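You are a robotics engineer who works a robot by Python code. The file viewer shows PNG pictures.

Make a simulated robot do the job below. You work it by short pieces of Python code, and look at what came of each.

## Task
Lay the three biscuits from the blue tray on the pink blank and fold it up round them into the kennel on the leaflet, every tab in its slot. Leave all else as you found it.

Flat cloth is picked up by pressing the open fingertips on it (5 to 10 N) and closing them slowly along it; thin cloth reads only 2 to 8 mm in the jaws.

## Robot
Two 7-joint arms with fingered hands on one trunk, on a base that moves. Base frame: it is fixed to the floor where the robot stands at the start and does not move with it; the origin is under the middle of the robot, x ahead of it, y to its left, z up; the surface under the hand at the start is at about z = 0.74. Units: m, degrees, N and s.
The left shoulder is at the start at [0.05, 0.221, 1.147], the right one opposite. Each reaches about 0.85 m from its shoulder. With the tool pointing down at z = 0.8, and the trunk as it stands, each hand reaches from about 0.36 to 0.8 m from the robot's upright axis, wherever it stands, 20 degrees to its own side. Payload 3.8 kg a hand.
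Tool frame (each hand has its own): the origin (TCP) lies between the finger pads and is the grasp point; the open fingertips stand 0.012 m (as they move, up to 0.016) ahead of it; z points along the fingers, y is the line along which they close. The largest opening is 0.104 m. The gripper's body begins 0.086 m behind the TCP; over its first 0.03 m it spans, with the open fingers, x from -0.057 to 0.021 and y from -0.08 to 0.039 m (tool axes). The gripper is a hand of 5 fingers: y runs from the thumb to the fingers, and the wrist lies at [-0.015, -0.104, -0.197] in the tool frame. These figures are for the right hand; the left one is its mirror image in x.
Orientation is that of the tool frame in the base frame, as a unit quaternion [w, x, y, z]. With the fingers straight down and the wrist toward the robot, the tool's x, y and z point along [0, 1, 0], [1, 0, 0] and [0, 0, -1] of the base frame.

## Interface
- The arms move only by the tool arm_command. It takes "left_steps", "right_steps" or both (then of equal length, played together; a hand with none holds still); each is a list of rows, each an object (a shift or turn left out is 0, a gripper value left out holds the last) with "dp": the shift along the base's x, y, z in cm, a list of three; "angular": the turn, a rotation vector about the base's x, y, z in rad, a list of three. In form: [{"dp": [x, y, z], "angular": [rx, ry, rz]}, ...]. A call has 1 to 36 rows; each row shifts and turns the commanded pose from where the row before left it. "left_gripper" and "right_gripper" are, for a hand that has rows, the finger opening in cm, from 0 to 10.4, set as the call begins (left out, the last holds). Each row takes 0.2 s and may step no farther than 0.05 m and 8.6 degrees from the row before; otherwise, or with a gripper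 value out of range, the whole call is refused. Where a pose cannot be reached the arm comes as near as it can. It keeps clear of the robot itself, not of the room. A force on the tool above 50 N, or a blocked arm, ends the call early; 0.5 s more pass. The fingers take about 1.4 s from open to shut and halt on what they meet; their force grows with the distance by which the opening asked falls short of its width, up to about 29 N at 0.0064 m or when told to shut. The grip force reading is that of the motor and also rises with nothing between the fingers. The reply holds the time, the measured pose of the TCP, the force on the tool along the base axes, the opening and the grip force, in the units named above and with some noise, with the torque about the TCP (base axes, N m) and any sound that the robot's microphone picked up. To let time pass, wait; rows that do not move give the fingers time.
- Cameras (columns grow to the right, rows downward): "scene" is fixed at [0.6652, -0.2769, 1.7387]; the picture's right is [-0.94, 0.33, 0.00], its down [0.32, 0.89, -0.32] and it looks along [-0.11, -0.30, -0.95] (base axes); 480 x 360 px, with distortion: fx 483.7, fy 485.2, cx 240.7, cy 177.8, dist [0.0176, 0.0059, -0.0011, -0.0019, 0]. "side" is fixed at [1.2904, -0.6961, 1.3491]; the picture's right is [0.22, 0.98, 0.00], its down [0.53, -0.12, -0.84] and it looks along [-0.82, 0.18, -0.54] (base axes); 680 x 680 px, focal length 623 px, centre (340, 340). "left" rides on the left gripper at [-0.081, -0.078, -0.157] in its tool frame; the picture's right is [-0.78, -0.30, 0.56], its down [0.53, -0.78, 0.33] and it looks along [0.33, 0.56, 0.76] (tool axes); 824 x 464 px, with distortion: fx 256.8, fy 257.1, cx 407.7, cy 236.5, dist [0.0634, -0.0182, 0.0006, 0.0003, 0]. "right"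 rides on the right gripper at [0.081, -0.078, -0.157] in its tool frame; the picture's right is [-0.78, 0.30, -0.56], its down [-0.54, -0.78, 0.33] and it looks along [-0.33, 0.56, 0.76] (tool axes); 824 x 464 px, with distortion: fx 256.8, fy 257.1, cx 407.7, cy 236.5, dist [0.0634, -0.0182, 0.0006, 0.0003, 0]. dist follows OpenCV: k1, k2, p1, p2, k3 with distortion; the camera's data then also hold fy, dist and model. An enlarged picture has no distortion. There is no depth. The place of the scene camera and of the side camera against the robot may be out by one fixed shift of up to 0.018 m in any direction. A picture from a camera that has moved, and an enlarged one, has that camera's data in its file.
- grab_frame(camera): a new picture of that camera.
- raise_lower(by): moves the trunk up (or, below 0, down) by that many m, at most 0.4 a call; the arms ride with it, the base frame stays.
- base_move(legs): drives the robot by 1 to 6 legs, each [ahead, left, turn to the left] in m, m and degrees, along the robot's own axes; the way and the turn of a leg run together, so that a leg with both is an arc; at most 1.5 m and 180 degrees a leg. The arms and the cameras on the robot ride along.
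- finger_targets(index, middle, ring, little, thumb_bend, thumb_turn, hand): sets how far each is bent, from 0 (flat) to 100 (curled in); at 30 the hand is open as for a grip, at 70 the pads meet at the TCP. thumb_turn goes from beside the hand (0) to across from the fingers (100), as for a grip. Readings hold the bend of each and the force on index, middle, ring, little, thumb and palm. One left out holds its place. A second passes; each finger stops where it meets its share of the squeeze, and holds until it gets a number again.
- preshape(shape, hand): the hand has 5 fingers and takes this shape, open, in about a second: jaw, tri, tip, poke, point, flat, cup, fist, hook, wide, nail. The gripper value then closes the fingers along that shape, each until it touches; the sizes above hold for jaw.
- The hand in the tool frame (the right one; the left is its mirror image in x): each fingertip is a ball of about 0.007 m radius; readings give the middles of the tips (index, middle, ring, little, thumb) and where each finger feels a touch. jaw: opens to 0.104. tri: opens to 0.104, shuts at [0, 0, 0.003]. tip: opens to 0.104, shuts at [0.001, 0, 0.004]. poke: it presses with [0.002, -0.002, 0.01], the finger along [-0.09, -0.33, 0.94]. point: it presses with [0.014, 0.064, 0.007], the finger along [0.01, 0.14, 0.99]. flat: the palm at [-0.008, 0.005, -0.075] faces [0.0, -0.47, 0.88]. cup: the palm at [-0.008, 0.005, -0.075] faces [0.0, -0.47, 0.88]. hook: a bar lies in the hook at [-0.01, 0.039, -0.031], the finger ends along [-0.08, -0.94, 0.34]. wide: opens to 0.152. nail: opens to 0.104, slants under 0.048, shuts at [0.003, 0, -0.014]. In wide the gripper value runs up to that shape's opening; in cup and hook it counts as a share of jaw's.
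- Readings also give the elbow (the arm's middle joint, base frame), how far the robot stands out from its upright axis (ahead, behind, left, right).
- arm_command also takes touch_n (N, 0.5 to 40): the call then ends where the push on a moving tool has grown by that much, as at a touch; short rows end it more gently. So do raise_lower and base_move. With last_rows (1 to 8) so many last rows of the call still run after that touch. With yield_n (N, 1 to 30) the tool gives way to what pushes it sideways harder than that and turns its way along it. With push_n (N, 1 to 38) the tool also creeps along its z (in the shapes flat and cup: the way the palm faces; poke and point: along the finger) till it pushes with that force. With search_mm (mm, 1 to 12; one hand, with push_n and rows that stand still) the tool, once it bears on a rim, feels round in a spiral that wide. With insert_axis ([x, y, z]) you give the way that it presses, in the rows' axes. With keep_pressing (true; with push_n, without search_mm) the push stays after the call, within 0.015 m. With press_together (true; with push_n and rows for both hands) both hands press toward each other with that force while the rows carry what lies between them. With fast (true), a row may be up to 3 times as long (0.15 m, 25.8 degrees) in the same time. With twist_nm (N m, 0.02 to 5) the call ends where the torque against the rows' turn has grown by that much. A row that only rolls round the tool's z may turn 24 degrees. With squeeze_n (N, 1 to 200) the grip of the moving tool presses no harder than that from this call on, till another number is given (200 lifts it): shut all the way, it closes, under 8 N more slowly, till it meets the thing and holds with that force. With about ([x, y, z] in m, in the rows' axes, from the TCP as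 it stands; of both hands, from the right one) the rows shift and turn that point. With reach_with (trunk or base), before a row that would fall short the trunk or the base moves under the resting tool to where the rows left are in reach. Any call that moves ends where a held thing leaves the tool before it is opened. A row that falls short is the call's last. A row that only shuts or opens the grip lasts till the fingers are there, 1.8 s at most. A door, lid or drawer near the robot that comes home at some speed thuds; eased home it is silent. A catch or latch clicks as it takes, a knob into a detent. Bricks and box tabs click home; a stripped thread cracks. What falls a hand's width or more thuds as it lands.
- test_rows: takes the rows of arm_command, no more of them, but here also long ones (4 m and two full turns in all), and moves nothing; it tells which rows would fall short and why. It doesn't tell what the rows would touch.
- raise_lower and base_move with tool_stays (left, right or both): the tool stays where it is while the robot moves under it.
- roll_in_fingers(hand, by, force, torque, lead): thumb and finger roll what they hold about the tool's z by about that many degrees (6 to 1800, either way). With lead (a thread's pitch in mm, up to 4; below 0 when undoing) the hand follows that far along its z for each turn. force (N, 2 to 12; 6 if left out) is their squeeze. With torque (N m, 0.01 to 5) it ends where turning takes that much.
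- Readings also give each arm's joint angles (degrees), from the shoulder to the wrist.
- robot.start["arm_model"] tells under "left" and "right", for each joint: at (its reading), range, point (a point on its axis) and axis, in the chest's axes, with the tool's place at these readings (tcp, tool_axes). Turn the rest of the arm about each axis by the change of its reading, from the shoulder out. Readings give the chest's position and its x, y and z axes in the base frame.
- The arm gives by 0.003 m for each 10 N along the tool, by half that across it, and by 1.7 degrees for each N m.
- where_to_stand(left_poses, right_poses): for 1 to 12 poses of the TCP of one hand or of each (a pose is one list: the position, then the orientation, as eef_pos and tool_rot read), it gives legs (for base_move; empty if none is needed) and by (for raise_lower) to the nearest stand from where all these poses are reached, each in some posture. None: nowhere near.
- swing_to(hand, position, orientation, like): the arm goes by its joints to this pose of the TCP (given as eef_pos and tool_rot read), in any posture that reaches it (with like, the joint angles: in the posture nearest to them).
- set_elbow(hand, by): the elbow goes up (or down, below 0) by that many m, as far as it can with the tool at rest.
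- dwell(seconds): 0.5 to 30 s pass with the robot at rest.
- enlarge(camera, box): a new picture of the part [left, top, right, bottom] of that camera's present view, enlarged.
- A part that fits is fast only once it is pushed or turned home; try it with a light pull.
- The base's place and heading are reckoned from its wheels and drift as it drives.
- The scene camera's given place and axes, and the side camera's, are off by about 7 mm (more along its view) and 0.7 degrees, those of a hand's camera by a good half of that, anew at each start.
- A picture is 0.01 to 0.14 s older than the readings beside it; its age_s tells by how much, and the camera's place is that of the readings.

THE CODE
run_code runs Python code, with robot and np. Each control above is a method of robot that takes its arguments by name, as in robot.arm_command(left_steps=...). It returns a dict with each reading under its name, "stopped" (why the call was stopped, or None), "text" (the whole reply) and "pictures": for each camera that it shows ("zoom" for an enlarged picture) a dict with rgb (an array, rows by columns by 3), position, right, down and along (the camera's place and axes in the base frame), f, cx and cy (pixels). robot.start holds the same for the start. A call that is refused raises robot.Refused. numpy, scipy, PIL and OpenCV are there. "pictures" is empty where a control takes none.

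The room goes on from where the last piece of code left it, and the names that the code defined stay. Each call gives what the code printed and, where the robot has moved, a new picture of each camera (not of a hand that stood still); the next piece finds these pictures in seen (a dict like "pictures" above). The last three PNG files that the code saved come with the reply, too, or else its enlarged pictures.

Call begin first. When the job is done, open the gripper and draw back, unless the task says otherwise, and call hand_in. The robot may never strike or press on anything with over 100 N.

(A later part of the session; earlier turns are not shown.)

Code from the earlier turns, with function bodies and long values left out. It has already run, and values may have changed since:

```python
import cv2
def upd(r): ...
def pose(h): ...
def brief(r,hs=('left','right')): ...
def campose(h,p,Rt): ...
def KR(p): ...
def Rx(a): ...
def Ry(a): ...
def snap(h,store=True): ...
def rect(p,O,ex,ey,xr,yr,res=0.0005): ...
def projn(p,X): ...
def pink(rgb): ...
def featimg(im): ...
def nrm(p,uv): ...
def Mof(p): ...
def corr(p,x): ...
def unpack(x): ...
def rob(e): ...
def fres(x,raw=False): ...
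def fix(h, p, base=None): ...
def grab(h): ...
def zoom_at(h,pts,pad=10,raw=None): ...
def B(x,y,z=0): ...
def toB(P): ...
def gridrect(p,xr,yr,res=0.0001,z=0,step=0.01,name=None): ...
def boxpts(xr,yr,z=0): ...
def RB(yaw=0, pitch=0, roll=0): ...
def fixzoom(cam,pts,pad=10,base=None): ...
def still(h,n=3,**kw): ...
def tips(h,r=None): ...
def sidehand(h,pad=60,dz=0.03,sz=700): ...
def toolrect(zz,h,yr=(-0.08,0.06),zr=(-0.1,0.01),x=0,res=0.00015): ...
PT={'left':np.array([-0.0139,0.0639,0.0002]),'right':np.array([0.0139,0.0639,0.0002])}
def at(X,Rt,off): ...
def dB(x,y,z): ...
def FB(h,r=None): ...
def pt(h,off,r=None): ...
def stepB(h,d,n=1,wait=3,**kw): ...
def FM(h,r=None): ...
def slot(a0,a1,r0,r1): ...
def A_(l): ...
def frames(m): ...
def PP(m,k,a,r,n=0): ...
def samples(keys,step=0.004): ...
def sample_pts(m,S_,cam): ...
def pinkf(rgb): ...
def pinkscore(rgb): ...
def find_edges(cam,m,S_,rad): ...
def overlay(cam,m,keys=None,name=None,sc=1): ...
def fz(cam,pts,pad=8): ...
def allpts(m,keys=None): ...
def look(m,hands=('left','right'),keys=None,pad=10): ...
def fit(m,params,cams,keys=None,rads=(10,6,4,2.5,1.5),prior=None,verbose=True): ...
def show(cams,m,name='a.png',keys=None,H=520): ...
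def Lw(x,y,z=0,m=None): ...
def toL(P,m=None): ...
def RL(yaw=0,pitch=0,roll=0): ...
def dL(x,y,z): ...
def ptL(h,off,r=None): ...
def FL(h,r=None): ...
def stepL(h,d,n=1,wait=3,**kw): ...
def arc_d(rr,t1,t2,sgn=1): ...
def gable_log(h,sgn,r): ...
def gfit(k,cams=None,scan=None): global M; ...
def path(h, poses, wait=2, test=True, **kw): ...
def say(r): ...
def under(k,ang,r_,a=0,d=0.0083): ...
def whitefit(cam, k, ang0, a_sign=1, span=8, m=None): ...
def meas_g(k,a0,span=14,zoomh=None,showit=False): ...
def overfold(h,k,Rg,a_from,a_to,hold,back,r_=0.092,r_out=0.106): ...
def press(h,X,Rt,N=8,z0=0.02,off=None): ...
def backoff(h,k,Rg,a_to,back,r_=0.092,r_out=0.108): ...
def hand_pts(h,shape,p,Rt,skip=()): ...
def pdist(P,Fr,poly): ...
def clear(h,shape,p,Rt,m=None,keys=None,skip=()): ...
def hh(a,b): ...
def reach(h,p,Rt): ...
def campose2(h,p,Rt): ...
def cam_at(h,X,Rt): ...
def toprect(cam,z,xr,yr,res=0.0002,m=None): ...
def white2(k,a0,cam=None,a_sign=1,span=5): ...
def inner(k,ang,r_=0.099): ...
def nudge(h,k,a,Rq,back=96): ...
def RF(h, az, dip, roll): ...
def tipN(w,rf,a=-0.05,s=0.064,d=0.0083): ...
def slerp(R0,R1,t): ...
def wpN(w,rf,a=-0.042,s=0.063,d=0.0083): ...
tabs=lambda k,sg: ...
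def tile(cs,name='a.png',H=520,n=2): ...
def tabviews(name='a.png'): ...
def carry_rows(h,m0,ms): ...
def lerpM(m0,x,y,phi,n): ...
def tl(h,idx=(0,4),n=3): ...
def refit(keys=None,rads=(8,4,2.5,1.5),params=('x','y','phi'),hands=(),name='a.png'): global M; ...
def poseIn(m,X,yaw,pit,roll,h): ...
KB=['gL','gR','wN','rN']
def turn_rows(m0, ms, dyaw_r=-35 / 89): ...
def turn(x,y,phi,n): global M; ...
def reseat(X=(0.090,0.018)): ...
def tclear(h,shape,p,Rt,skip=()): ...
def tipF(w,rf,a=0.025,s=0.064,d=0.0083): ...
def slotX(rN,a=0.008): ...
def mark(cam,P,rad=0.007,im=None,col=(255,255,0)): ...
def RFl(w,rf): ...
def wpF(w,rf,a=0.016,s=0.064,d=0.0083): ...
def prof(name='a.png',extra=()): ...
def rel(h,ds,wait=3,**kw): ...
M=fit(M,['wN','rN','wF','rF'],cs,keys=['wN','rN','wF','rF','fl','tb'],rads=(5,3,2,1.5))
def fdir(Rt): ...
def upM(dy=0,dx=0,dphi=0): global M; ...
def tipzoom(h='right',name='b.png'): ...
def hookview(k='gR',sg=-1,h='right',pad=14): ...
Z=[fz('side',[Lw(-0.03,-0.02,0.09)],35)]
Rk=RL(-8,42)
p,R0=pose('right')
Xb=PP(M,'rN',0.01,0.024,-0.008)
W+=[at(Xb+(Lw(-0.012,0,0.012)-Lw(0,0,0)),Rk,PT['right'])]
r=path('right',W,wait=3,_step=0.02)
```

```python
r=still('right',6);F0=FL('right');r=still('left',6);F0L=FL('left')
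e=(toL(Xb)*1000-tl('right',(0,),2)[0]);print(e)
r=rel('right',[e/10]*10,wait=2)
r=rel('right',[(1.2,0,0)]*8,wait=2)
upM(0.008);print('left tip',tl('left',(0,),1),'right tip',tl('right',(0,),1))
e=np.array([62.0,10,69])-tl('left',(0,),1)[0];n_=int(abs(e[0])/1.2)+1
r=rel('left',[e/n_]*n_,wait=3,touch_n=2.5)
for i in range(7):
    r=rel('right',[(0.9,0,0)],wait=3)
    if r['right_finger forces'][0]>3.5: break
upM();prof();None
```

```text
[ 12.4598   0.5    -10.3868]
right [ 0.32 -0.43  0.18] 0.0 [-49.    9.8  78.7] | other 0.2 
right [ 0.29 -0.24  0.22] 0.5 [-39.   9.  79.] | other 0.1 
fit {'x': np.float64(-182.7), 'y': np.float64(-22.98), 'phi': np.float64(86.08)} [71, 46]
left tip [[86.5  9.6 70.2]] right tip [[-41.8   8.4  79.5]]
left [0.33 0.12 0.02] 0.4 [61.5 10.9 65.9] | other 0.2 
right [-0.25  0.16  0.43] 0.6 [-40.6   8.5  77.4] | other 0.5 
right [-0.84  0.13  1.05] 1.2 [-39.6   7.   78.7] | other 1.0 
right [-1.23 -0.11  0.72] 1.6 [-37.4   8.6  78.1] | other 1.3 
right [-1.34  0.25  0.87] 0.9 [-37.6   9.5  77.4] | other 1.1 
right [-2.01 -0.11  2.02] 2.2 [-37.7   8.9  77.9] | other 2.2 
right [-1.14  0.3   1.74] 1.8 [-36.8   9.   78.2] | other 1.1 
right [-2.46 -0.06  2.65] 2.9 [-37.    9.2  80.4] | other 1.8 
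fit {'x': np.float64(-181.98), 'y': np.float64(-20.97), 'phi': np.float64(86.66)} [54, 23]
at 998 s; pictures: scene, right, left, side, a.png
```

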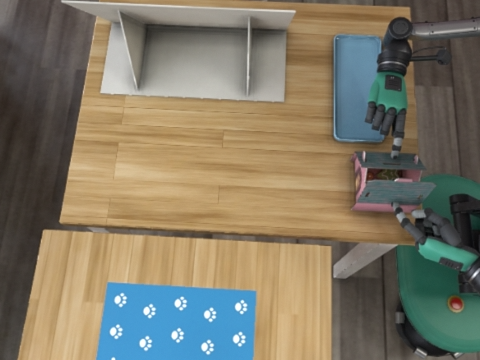

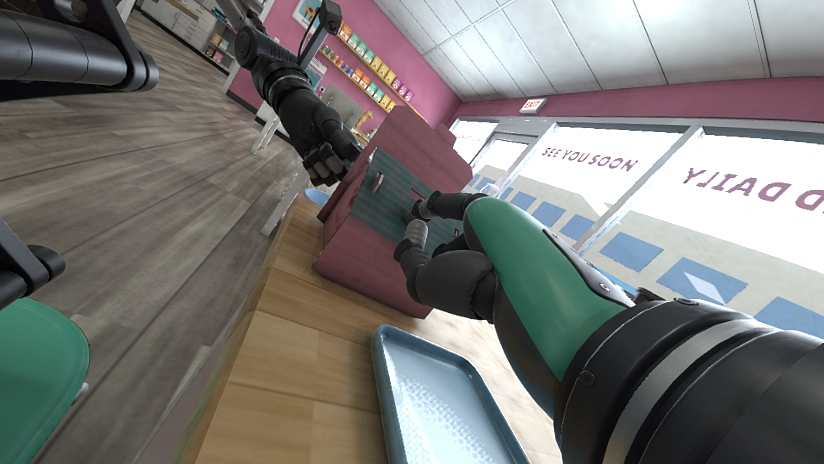

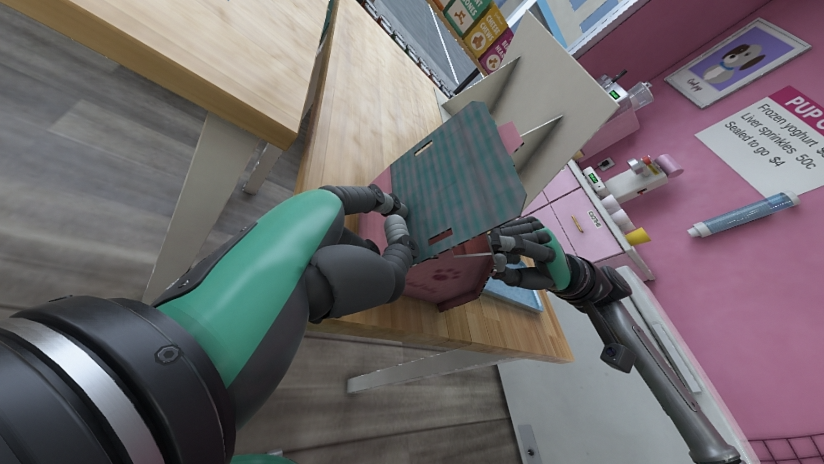

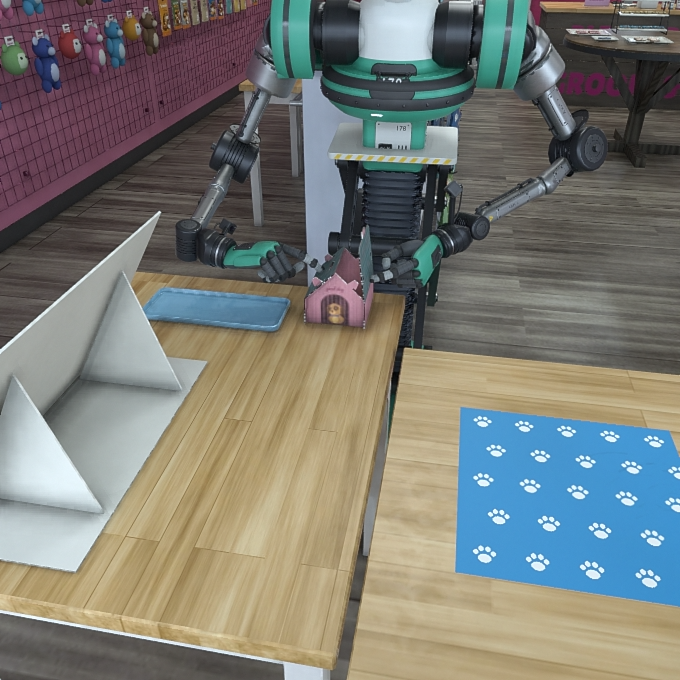

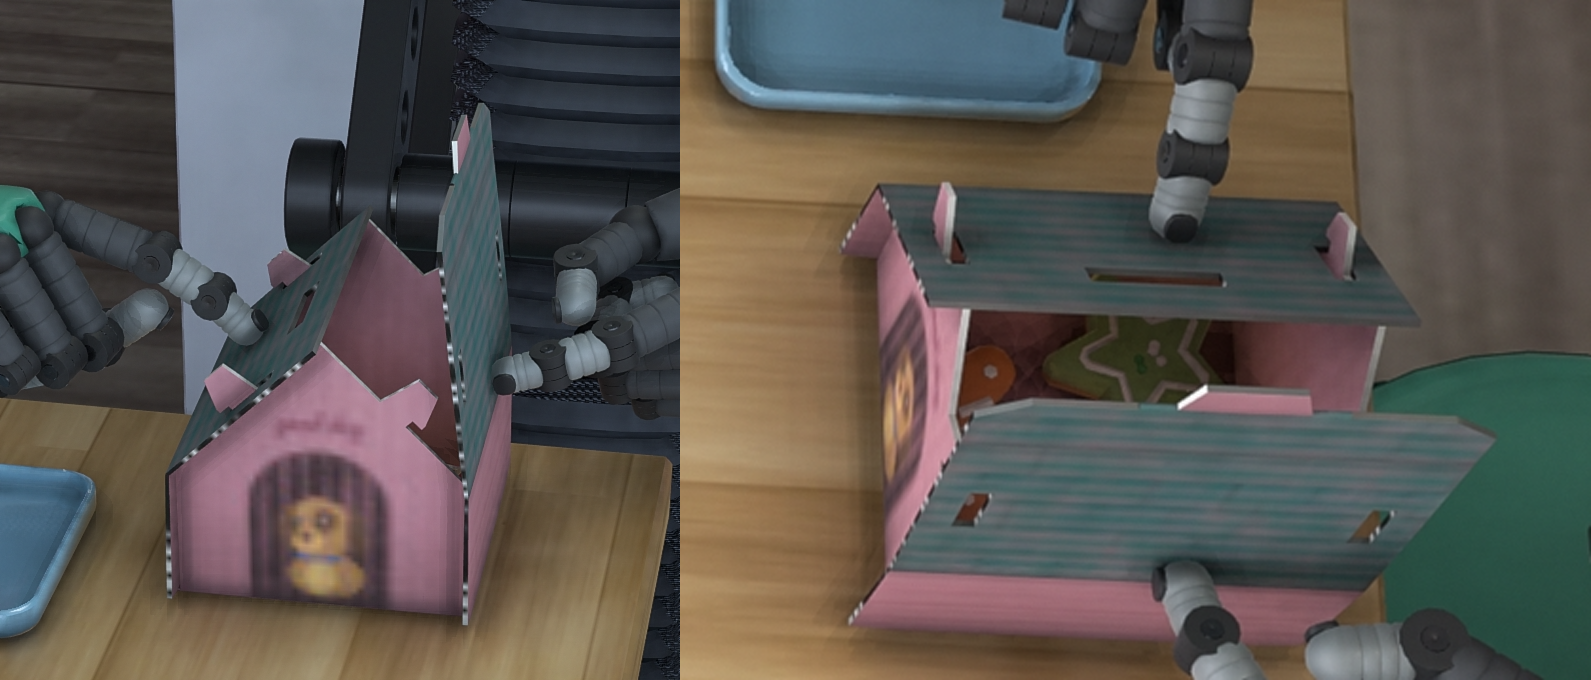

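```python
M.update(wN=89,rN=45,wF=90,rF=10)
def inpoly(p,poly): return cv2.pointPolygonTest(poly.astype(np.float32),(float(p[0]),float(p[1])),True)
tabP=np.array([[31,77.6],[33.4,80],[36.3,76.8],[38,78.3],[42,89.5],[35.3,96.3],[21.5,87]])
def wall_for(al):
    for w in np.arange(90,80,-0.1):
        e=np.array([55+55*np.cos(np.radians(w)),55*np.sin(np.radians(w))]);u=np.array([-np.sin(np.radians(al)),np.cos(np.radians(al))]);nn=np.array([u[1],-u[0]])
        if all(inpoly(e+s*u+n*nn,tabP)<=0 for s in(31.7,31,30,29,28) for n in(-1,0,1)): return round(float(w),1)
print([(a,wall_for(a)) for a in range(20,51,2)])
def tipFa(al,w=90,s=0.052,a=0.010): return toL(tipF(w,al+90-w,a,s,0.008)[0])*1000
r=rel('left',[(1,0,0)]*2,wait=2)
T=tl('left',(0,),2)[0];print(T,tipFa(4,s=0.014))
Rc=RF('left',183,25,5)
for al,w in((20,90),(45,86),(46,90)):
    m=dict(M,wF=w,rF=al+90-w);ww=at(Lw(*(tipFa(al,w)/1000)),Rc,PT['left']);print({k:v[0] for k,v in clear('left','point',*ww,m=m,keys=['gL','gR','rF','wF','fl','tb'],skip=(19,)).items()},tclear('left','point',*ww),reach('left',*ww),clear('right','point',*pose('right'),m=m,keys=['fl','tb']))
p,R0=pose('left')
W=[at(Lw(*(tipFa(al,s=s)/1000)),slerp(R0,Rc,t),PT['left']) for al,s,t in((3,0.025,0.25),(4,0.04,0.5),(6,0.052,0.75),(12,0.052,1),(19,0.052,1))]
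r=path('left',W,wait=4,_step=0.003,touch_n=3.5);print(FL('left')-F0L,r['left_finger forces'][0],FL('right')-F0,r['right_finger forces'][0],tl('left',(0,),1),tipFa(19))
def farviews(name='b.png'):
    cl,raw=grab('left')
    Z=[zoom_at('left',PP(M,k,np.array([0.025,0.048]),np.array([0.078,0.098])),14,raw) for k in('gR','gL')]+[fz('scene',[Lw(0.033,sg*0.05,0.088)],14) for sg in(-1,1)]
    tile(Z,name=name);return Z
upM();farviews();prof();None
```

```text
[(20, 90.0), (22, 90.0), (24, 90.0), (26, 90.0), (28, 89.7), (30, 88.9), (32, 88.2), (34, 87.4), (36, 86.8), (38, 86.2), (40, 85.6), (42, 85.5), (44, 90.0), (46, 90.0), (48, 90.0), (50, 90.0)]
left [ 1.28 -0.22  0.29] 1.4 [61.2 10.2 68.1] | other 2.0 
[61.1 10.3 68. ] [62.0039 10.     68.2239]
{'gL': 29.9, 'gR': 62.5, 'rF': 15.4, 'wF': 38.0, 'fl': 26.6, 'tb': 47.1, 'table': 67.8} {'table': 65.3, 't2': 168.4, 'tray': 164.0, 'leaf': 311.3} 0.325 {'fl': (73.4, 19), 'tb': (83.8, 18), 'table': (52.3, 20)}
{'gL': 11.4, 'gR': 57.0, 'rF': 14.7, 'wF': 17.4, 'fl': 31.7, 'tb': 53.5, 'table': 58.5} {'table': 56.0, 't2': 170.0, 'tray': 144.7, 'leaf': 299.2} 0.336 {'fl': (41.6, 19), 'tb': (42.1, 18), 'table': (52.3, 20)}
{'gL': 7.0, 'gR': 56.6, 'rF': 14.6, 'wF': 16.5, 'fl': 31.9, 'tb': 53.7, 'table': 58.1} {'table': 55.6, 't2': 171.7, 'tray': 140.6, 'leaf': 296.0} 0.337 {'fl': (37.5, 19), 'tb': (37.9, 18), 'table': (52.3, 20)}
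[0.7692 0.069  0.08  ] 1.0 [-0.5722  0.2461  1.41  ] 1.4 [[ 46.9  11.5 105.3]] [ 45.6346  10.     105.4715]
fit {'x': np.float64(-182.88), 'y': np.float64(-18.92), 'phi': np.float64(88.02)} [45, 17]
at 1005 s; pictures: scene, right, left, side, b.png, a.png
```

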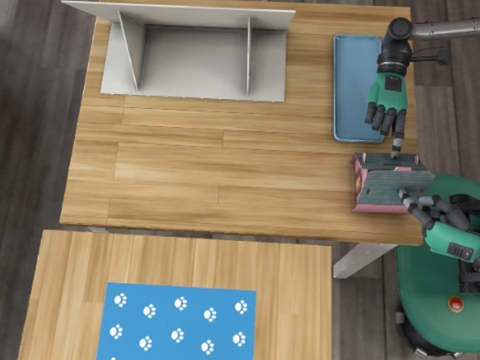

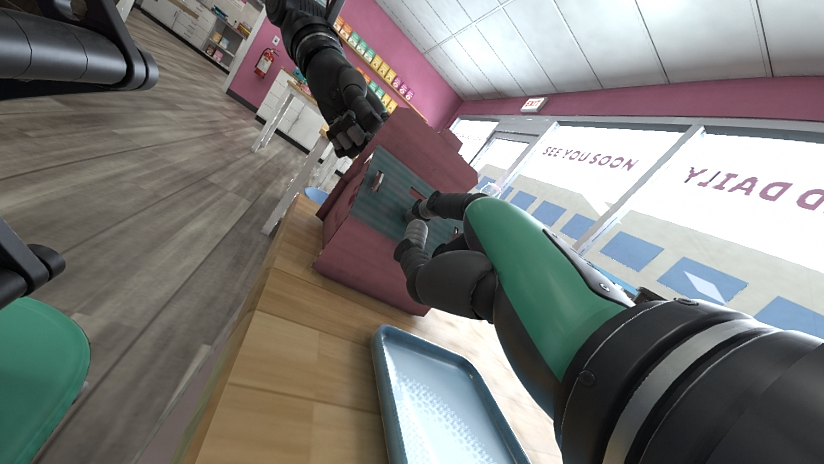

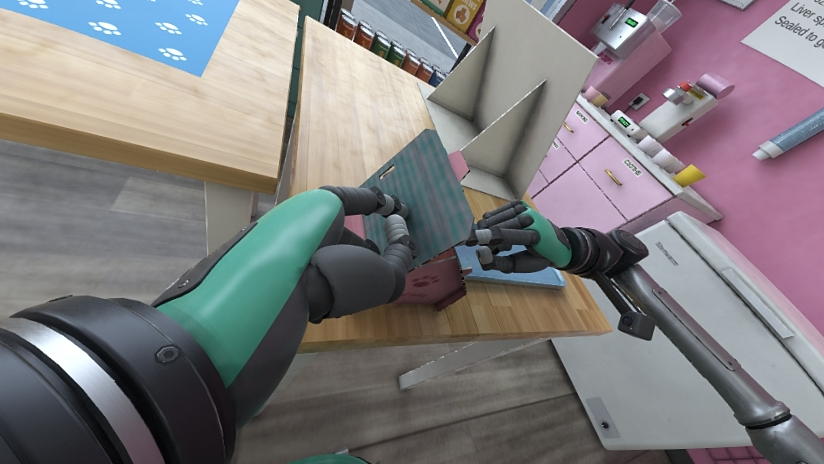

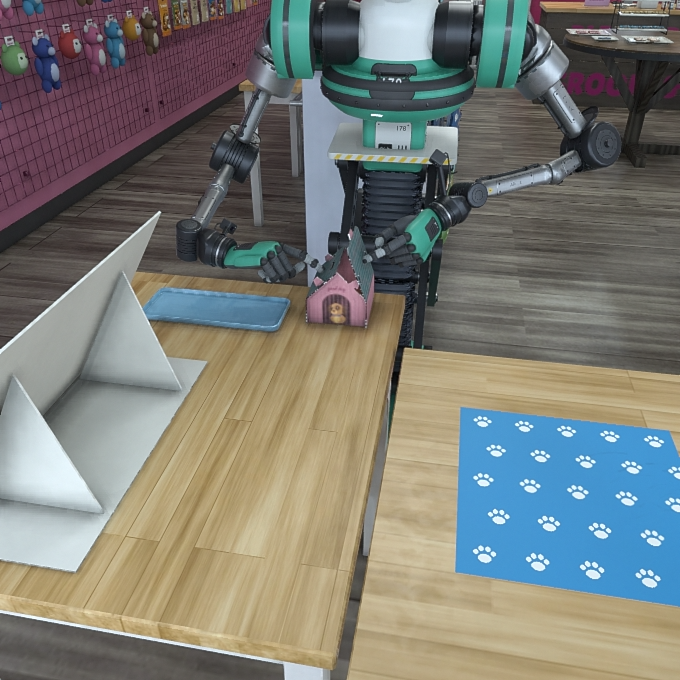

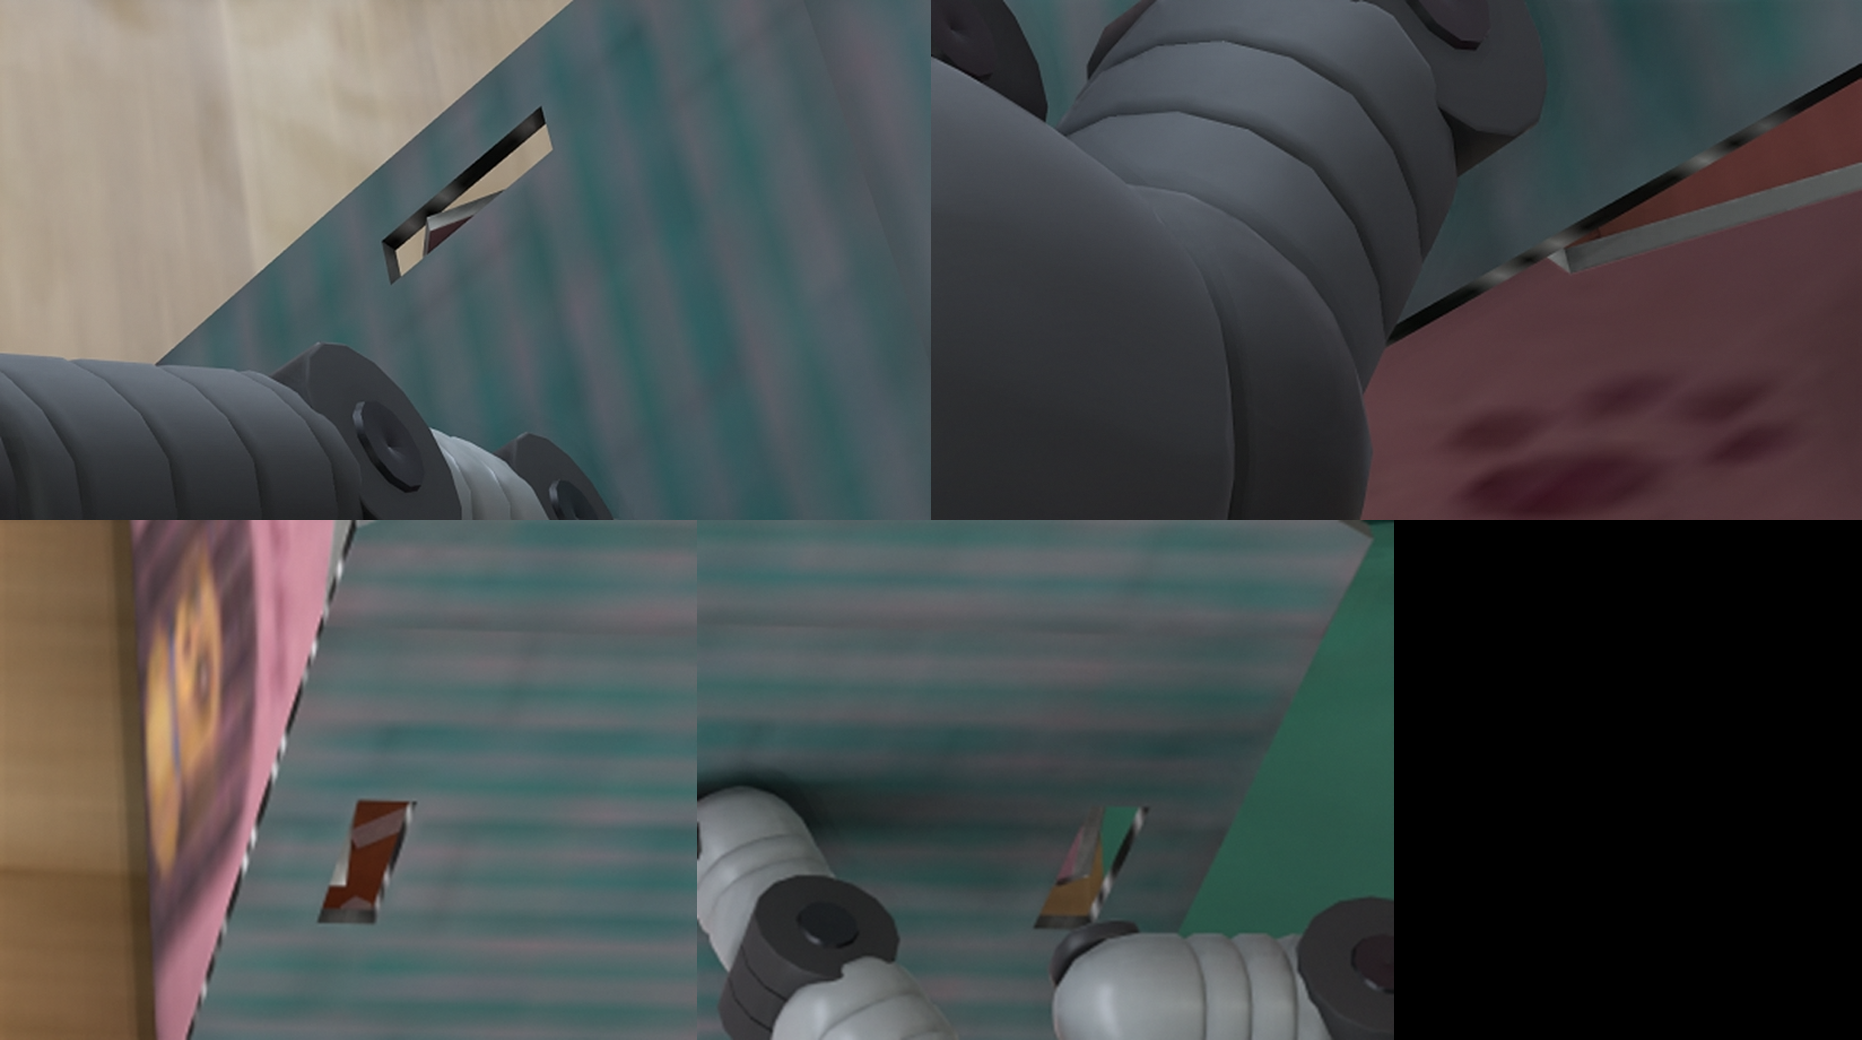

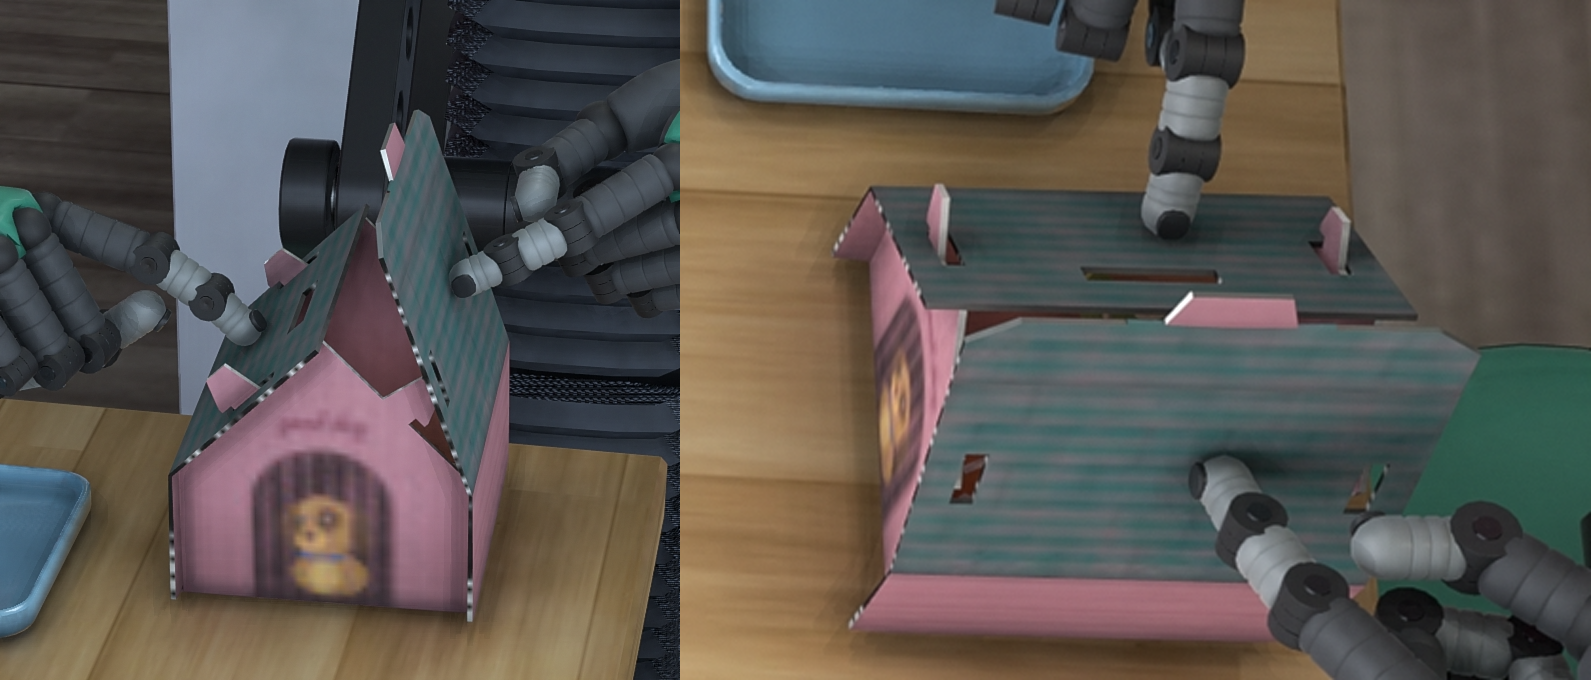

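```python
def foldF(als,prev,lim=3.5):
    for al,w in als:
        d=tipFa(al,w)-tipFa(*prev);prev=(al,w)
        print(al,w,end=' ');r=rel('left',[d/2]*2,wait=3)
        if r['left_finger forces'][0]>lim: break
    return prev
cur=foldF([(21,90),(23,90),(25,90),(27,90),(29,89.3),(31,88.5)],(19,90))
farviews();prof();None
```

```text
21 90 left [ 1.12 -0.19 -0.01] 1.0 [ 42.1   9.4 103.6] | other 1.2 
23 90 left [ 0.71 -0.46 -0.02] 0.6 [ 39.4   8.1 104.1] | other 1.0 
25 90 left [ 0.69 -0.13  0.08] 0.9 [ 39.8  10.4 103.3] | other 1.1 
27 90 left [0.63 0.   0.13] 1.2 [ 36.5  10.  103.4] | other 1.9 
29 89.3 left [ 1.32 -0.18  0.87] 2.0 [ 36.1   8.7 103.1] | other 1.5 
31 88.5 left [ 2.   -0.05  0.9 ] 2.4 [ 35.4  10.  102.7] | other 2.8
at 1014 s; pictures: scene, left, side, b.png, a.png
```

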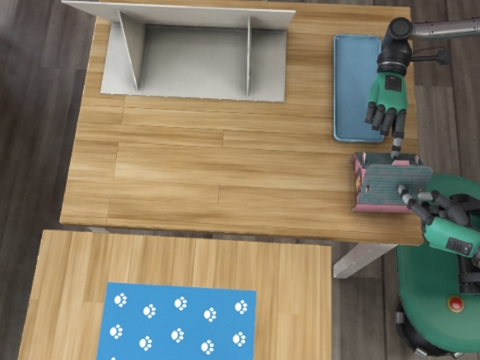

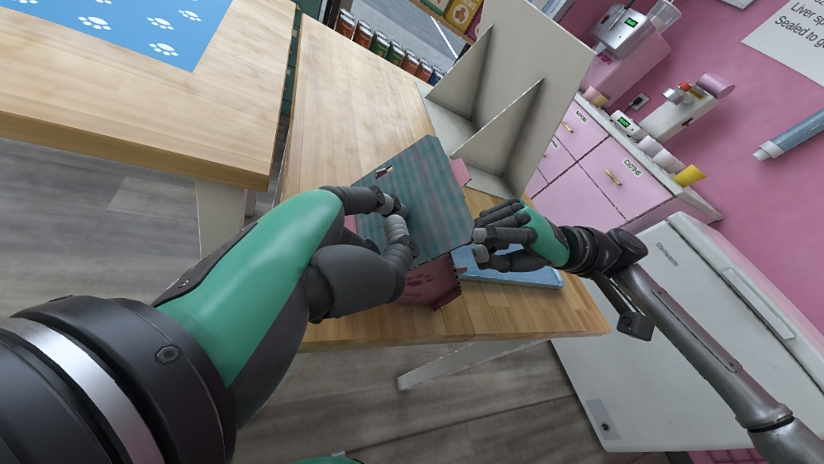

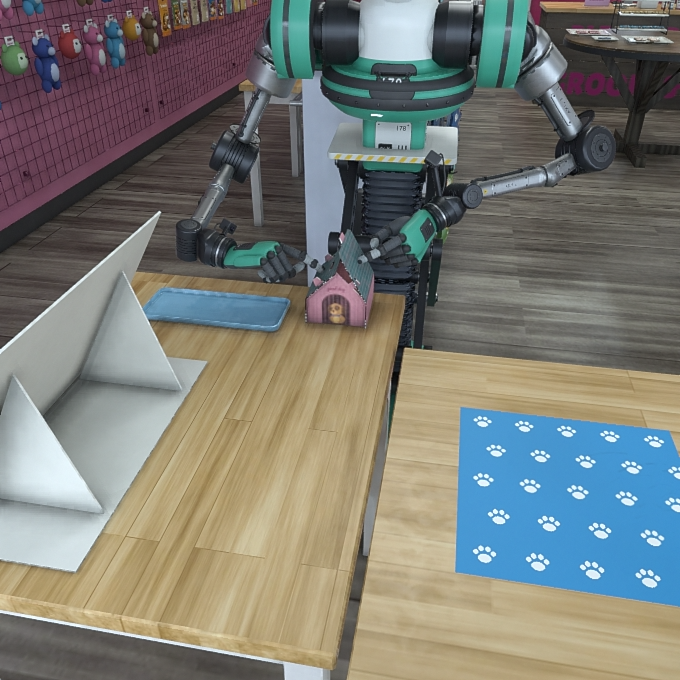

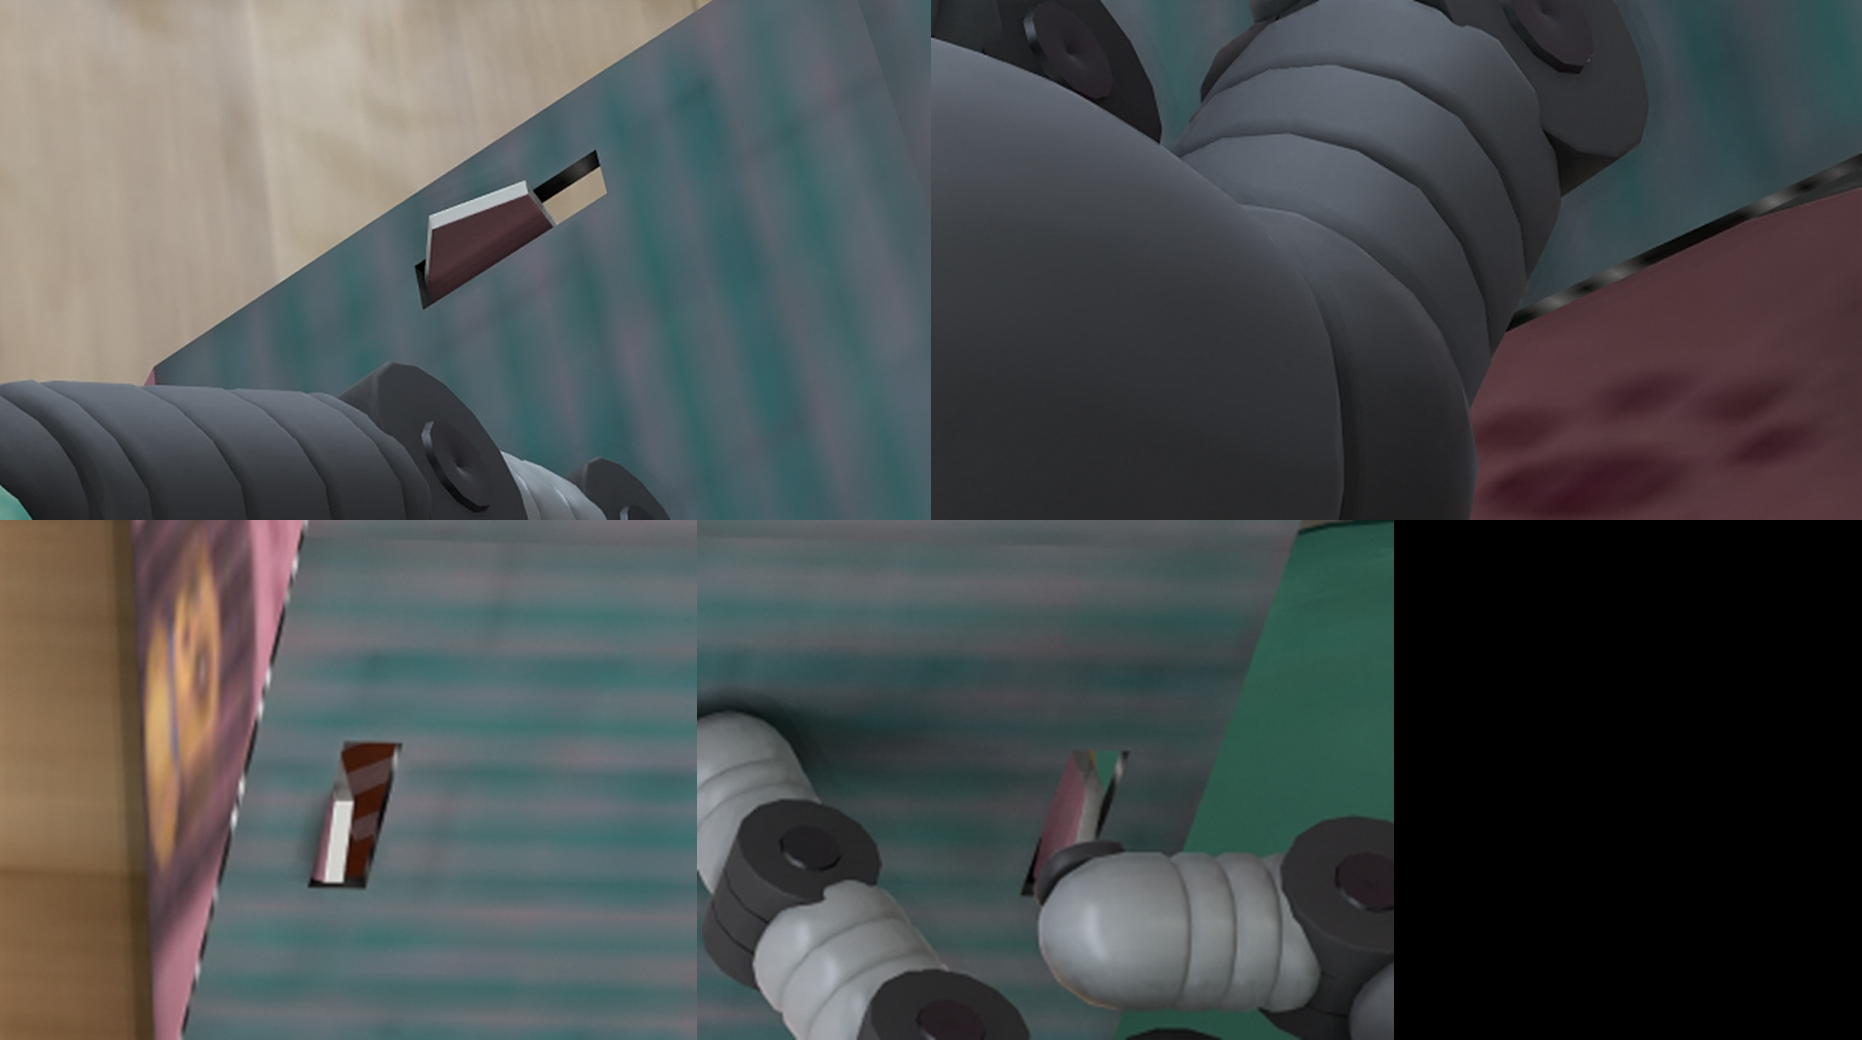

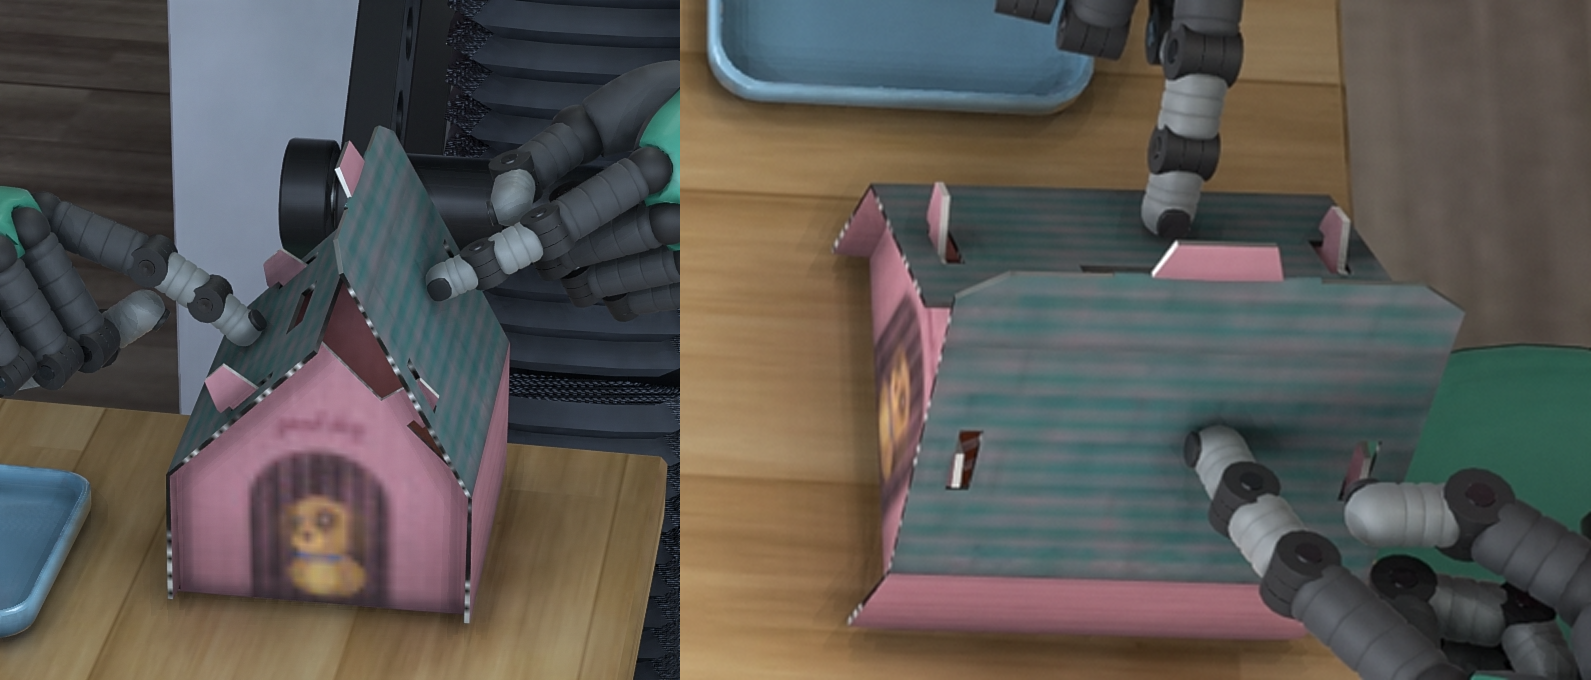

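```python
cur=foldF([(32,87.2),(34,86.3),(36,85.6),(38,85.0),(40,84.5)],cur,lim=4.5)
farviews();prof();None
```

```text
32 87.2 left [ 1.45 -0.23  1.26] 2.0 [ 36.   10.3 102.4] | other 1.8 
34 86.3 left [ 1.47 -0.47  1.53] 1.7 [ 35.1   9.  101.3] | other 2.0 
36 85.6 left [1.52 0.37 1.43] 2.1 [ 34.    9.9 101.3] | other 1.7 
38 85.0 left [ 1.92 -0.06  1.44] 2.1 [32.9  7.8 98.4] | other 1.9 
40 84.5 left [ 1.61 -0.31  1.08] 2.1 [33.5  9.4 99.7] | other 2.2
at 1020 s; pictures: scene, left, side, b.png, a.png
```

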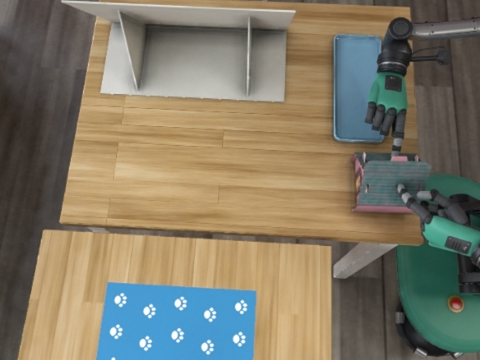

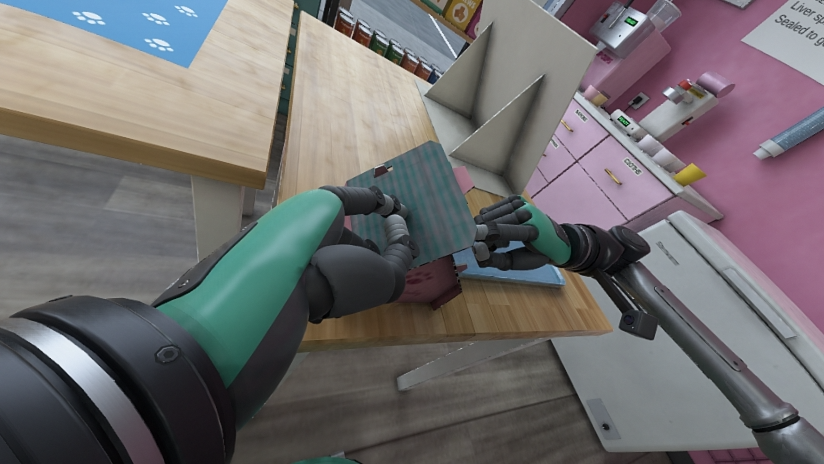

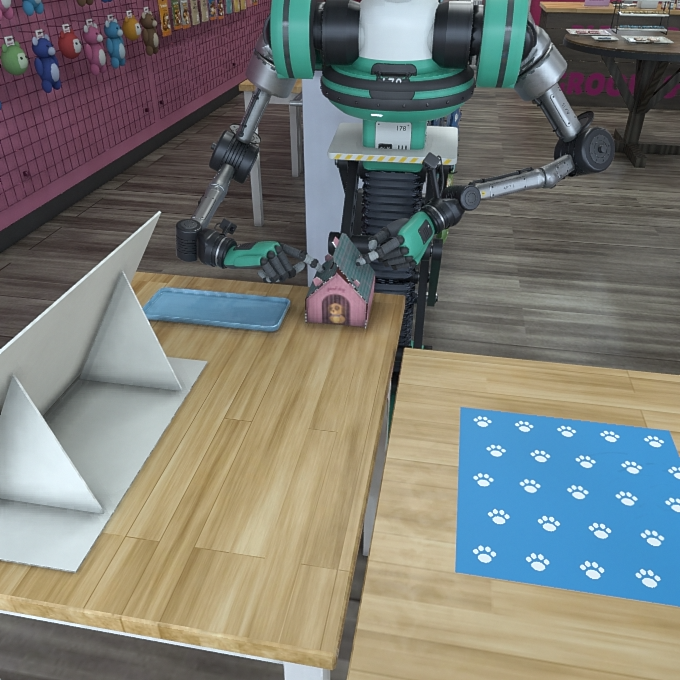

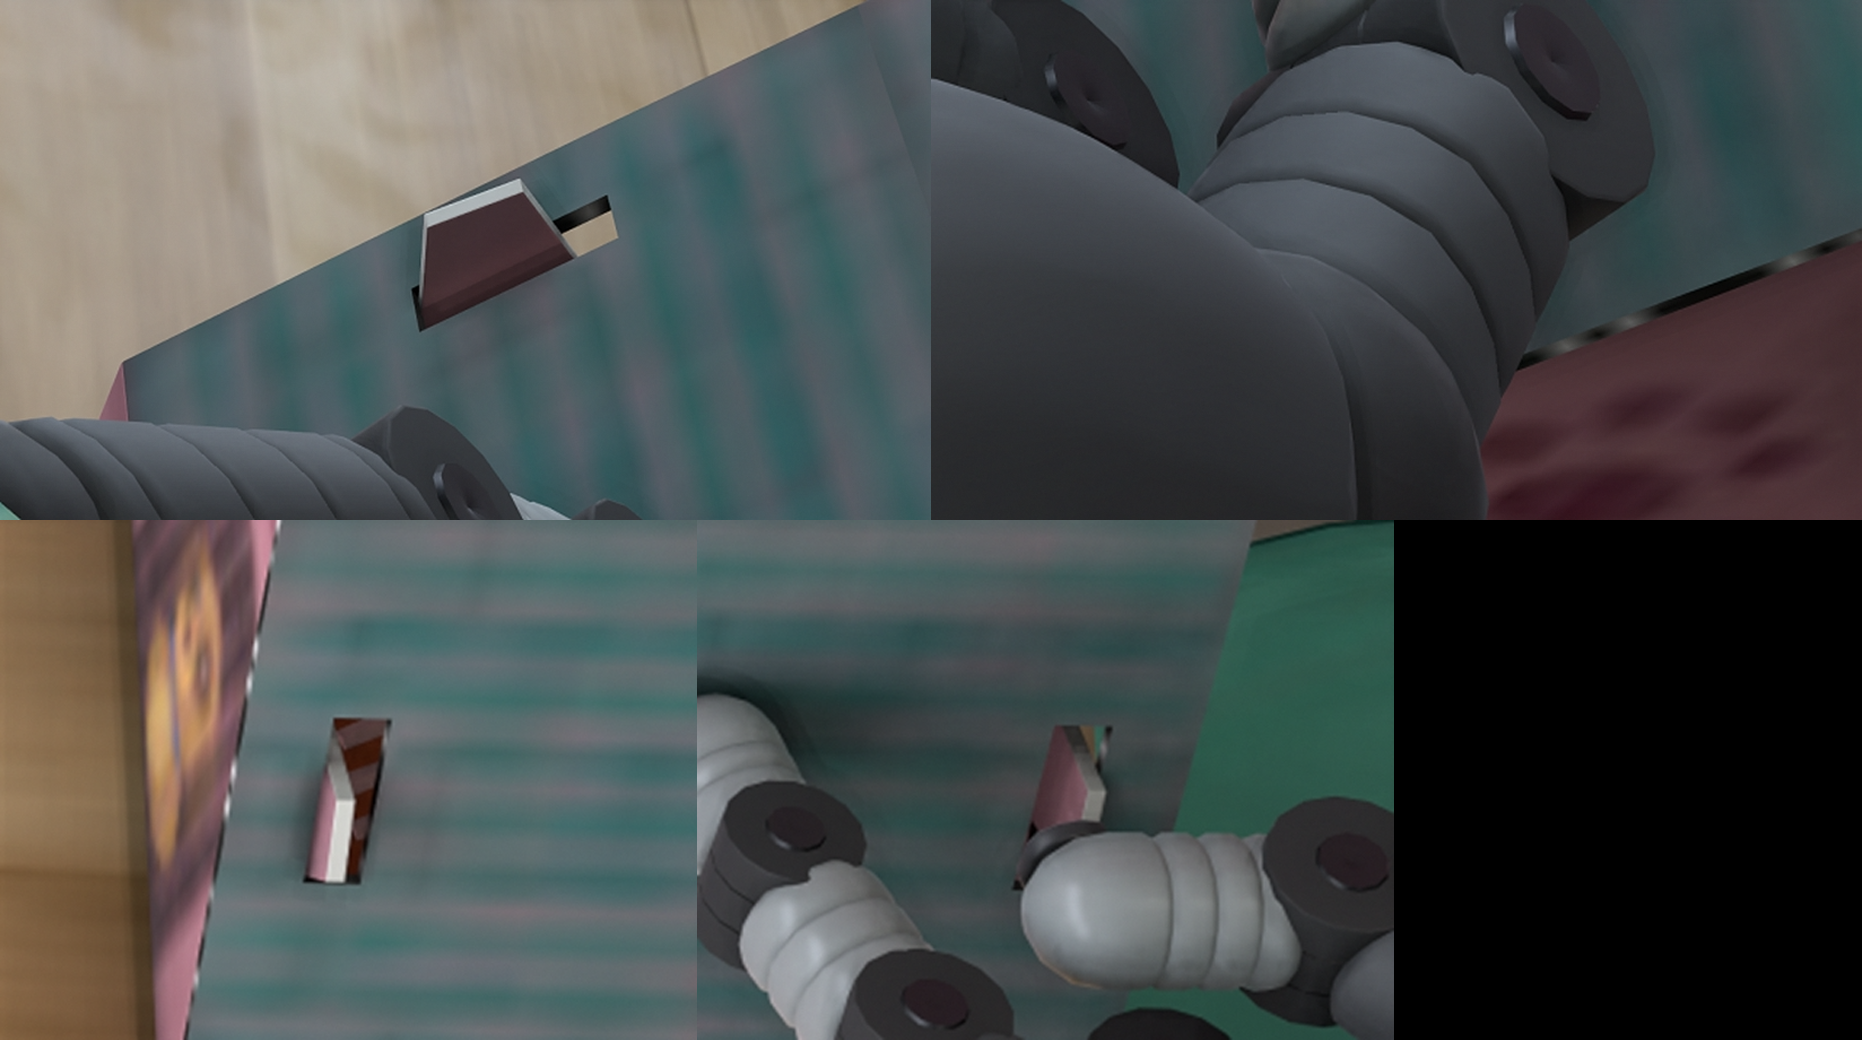

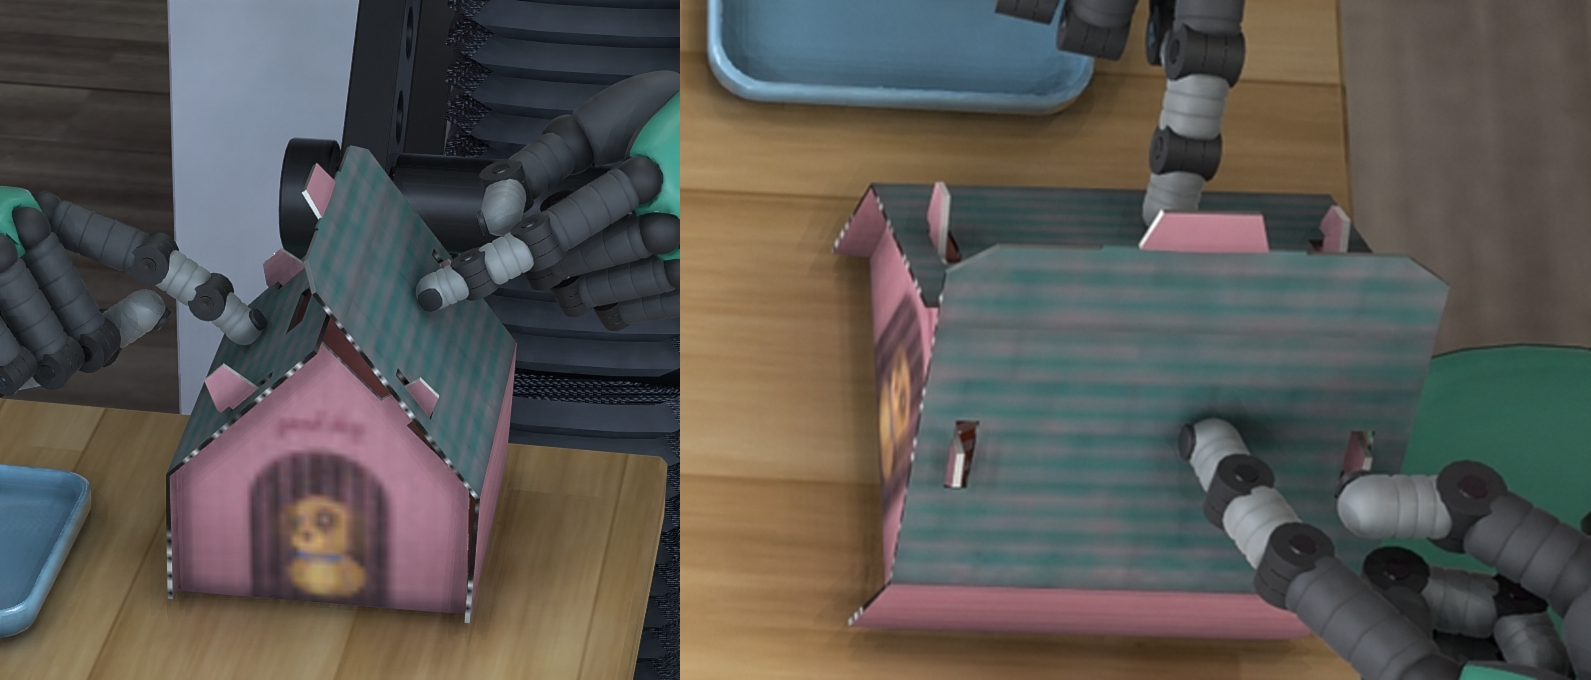

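```python
for i in range(12):
    r=rel('left',[(-0.6,0,-0.8)],wait=3)
    if r['left_finger forces'][0]>4.2: break
farviews();prof();None
```

```text
left [1.43 0.11 1.49] 2.2 [31.5  9.8 96.3] | other 2.1 
left [ 0.87 -0.04  0.99] 1.2 [29.9 10.6 96. ] | other 2.0 
left [1.01 0.1  0.84] 1.2 [28.  11.1 95.5] | other 2.2 
left [0.73 0.06 0.58] 1.0 [30.1  8.8 94.3] | other 1.0 
left [0.26 0.09 0.74] 0.5 [27.7  8.  95. ] | other 0.8 
left [0.73 0.06 0.91] 1.1 [27.5  7.7 94.6] | other 0.7 
left [0.77 0.57 2.24] 1.8 [28.6  7.6 94.7] | other 0.4 
left [1.19 0.15 1.16] 2.0 [26.4  8.7 92.9] | other 1.7 
left [1.82 0.35 1.7 ] 2.6 [27.6  9.5 91.1] | other 1.7 
left [2.1  0.6  2.75] 4.2 [27.3  9.4 90.9] | other 2.0 
left [3.3  1.   4.72] 6.3 [26.2  8.7 91.5] | other 2.5
at 1033 s; pictures: scene, left, side, b.png, a.png
```

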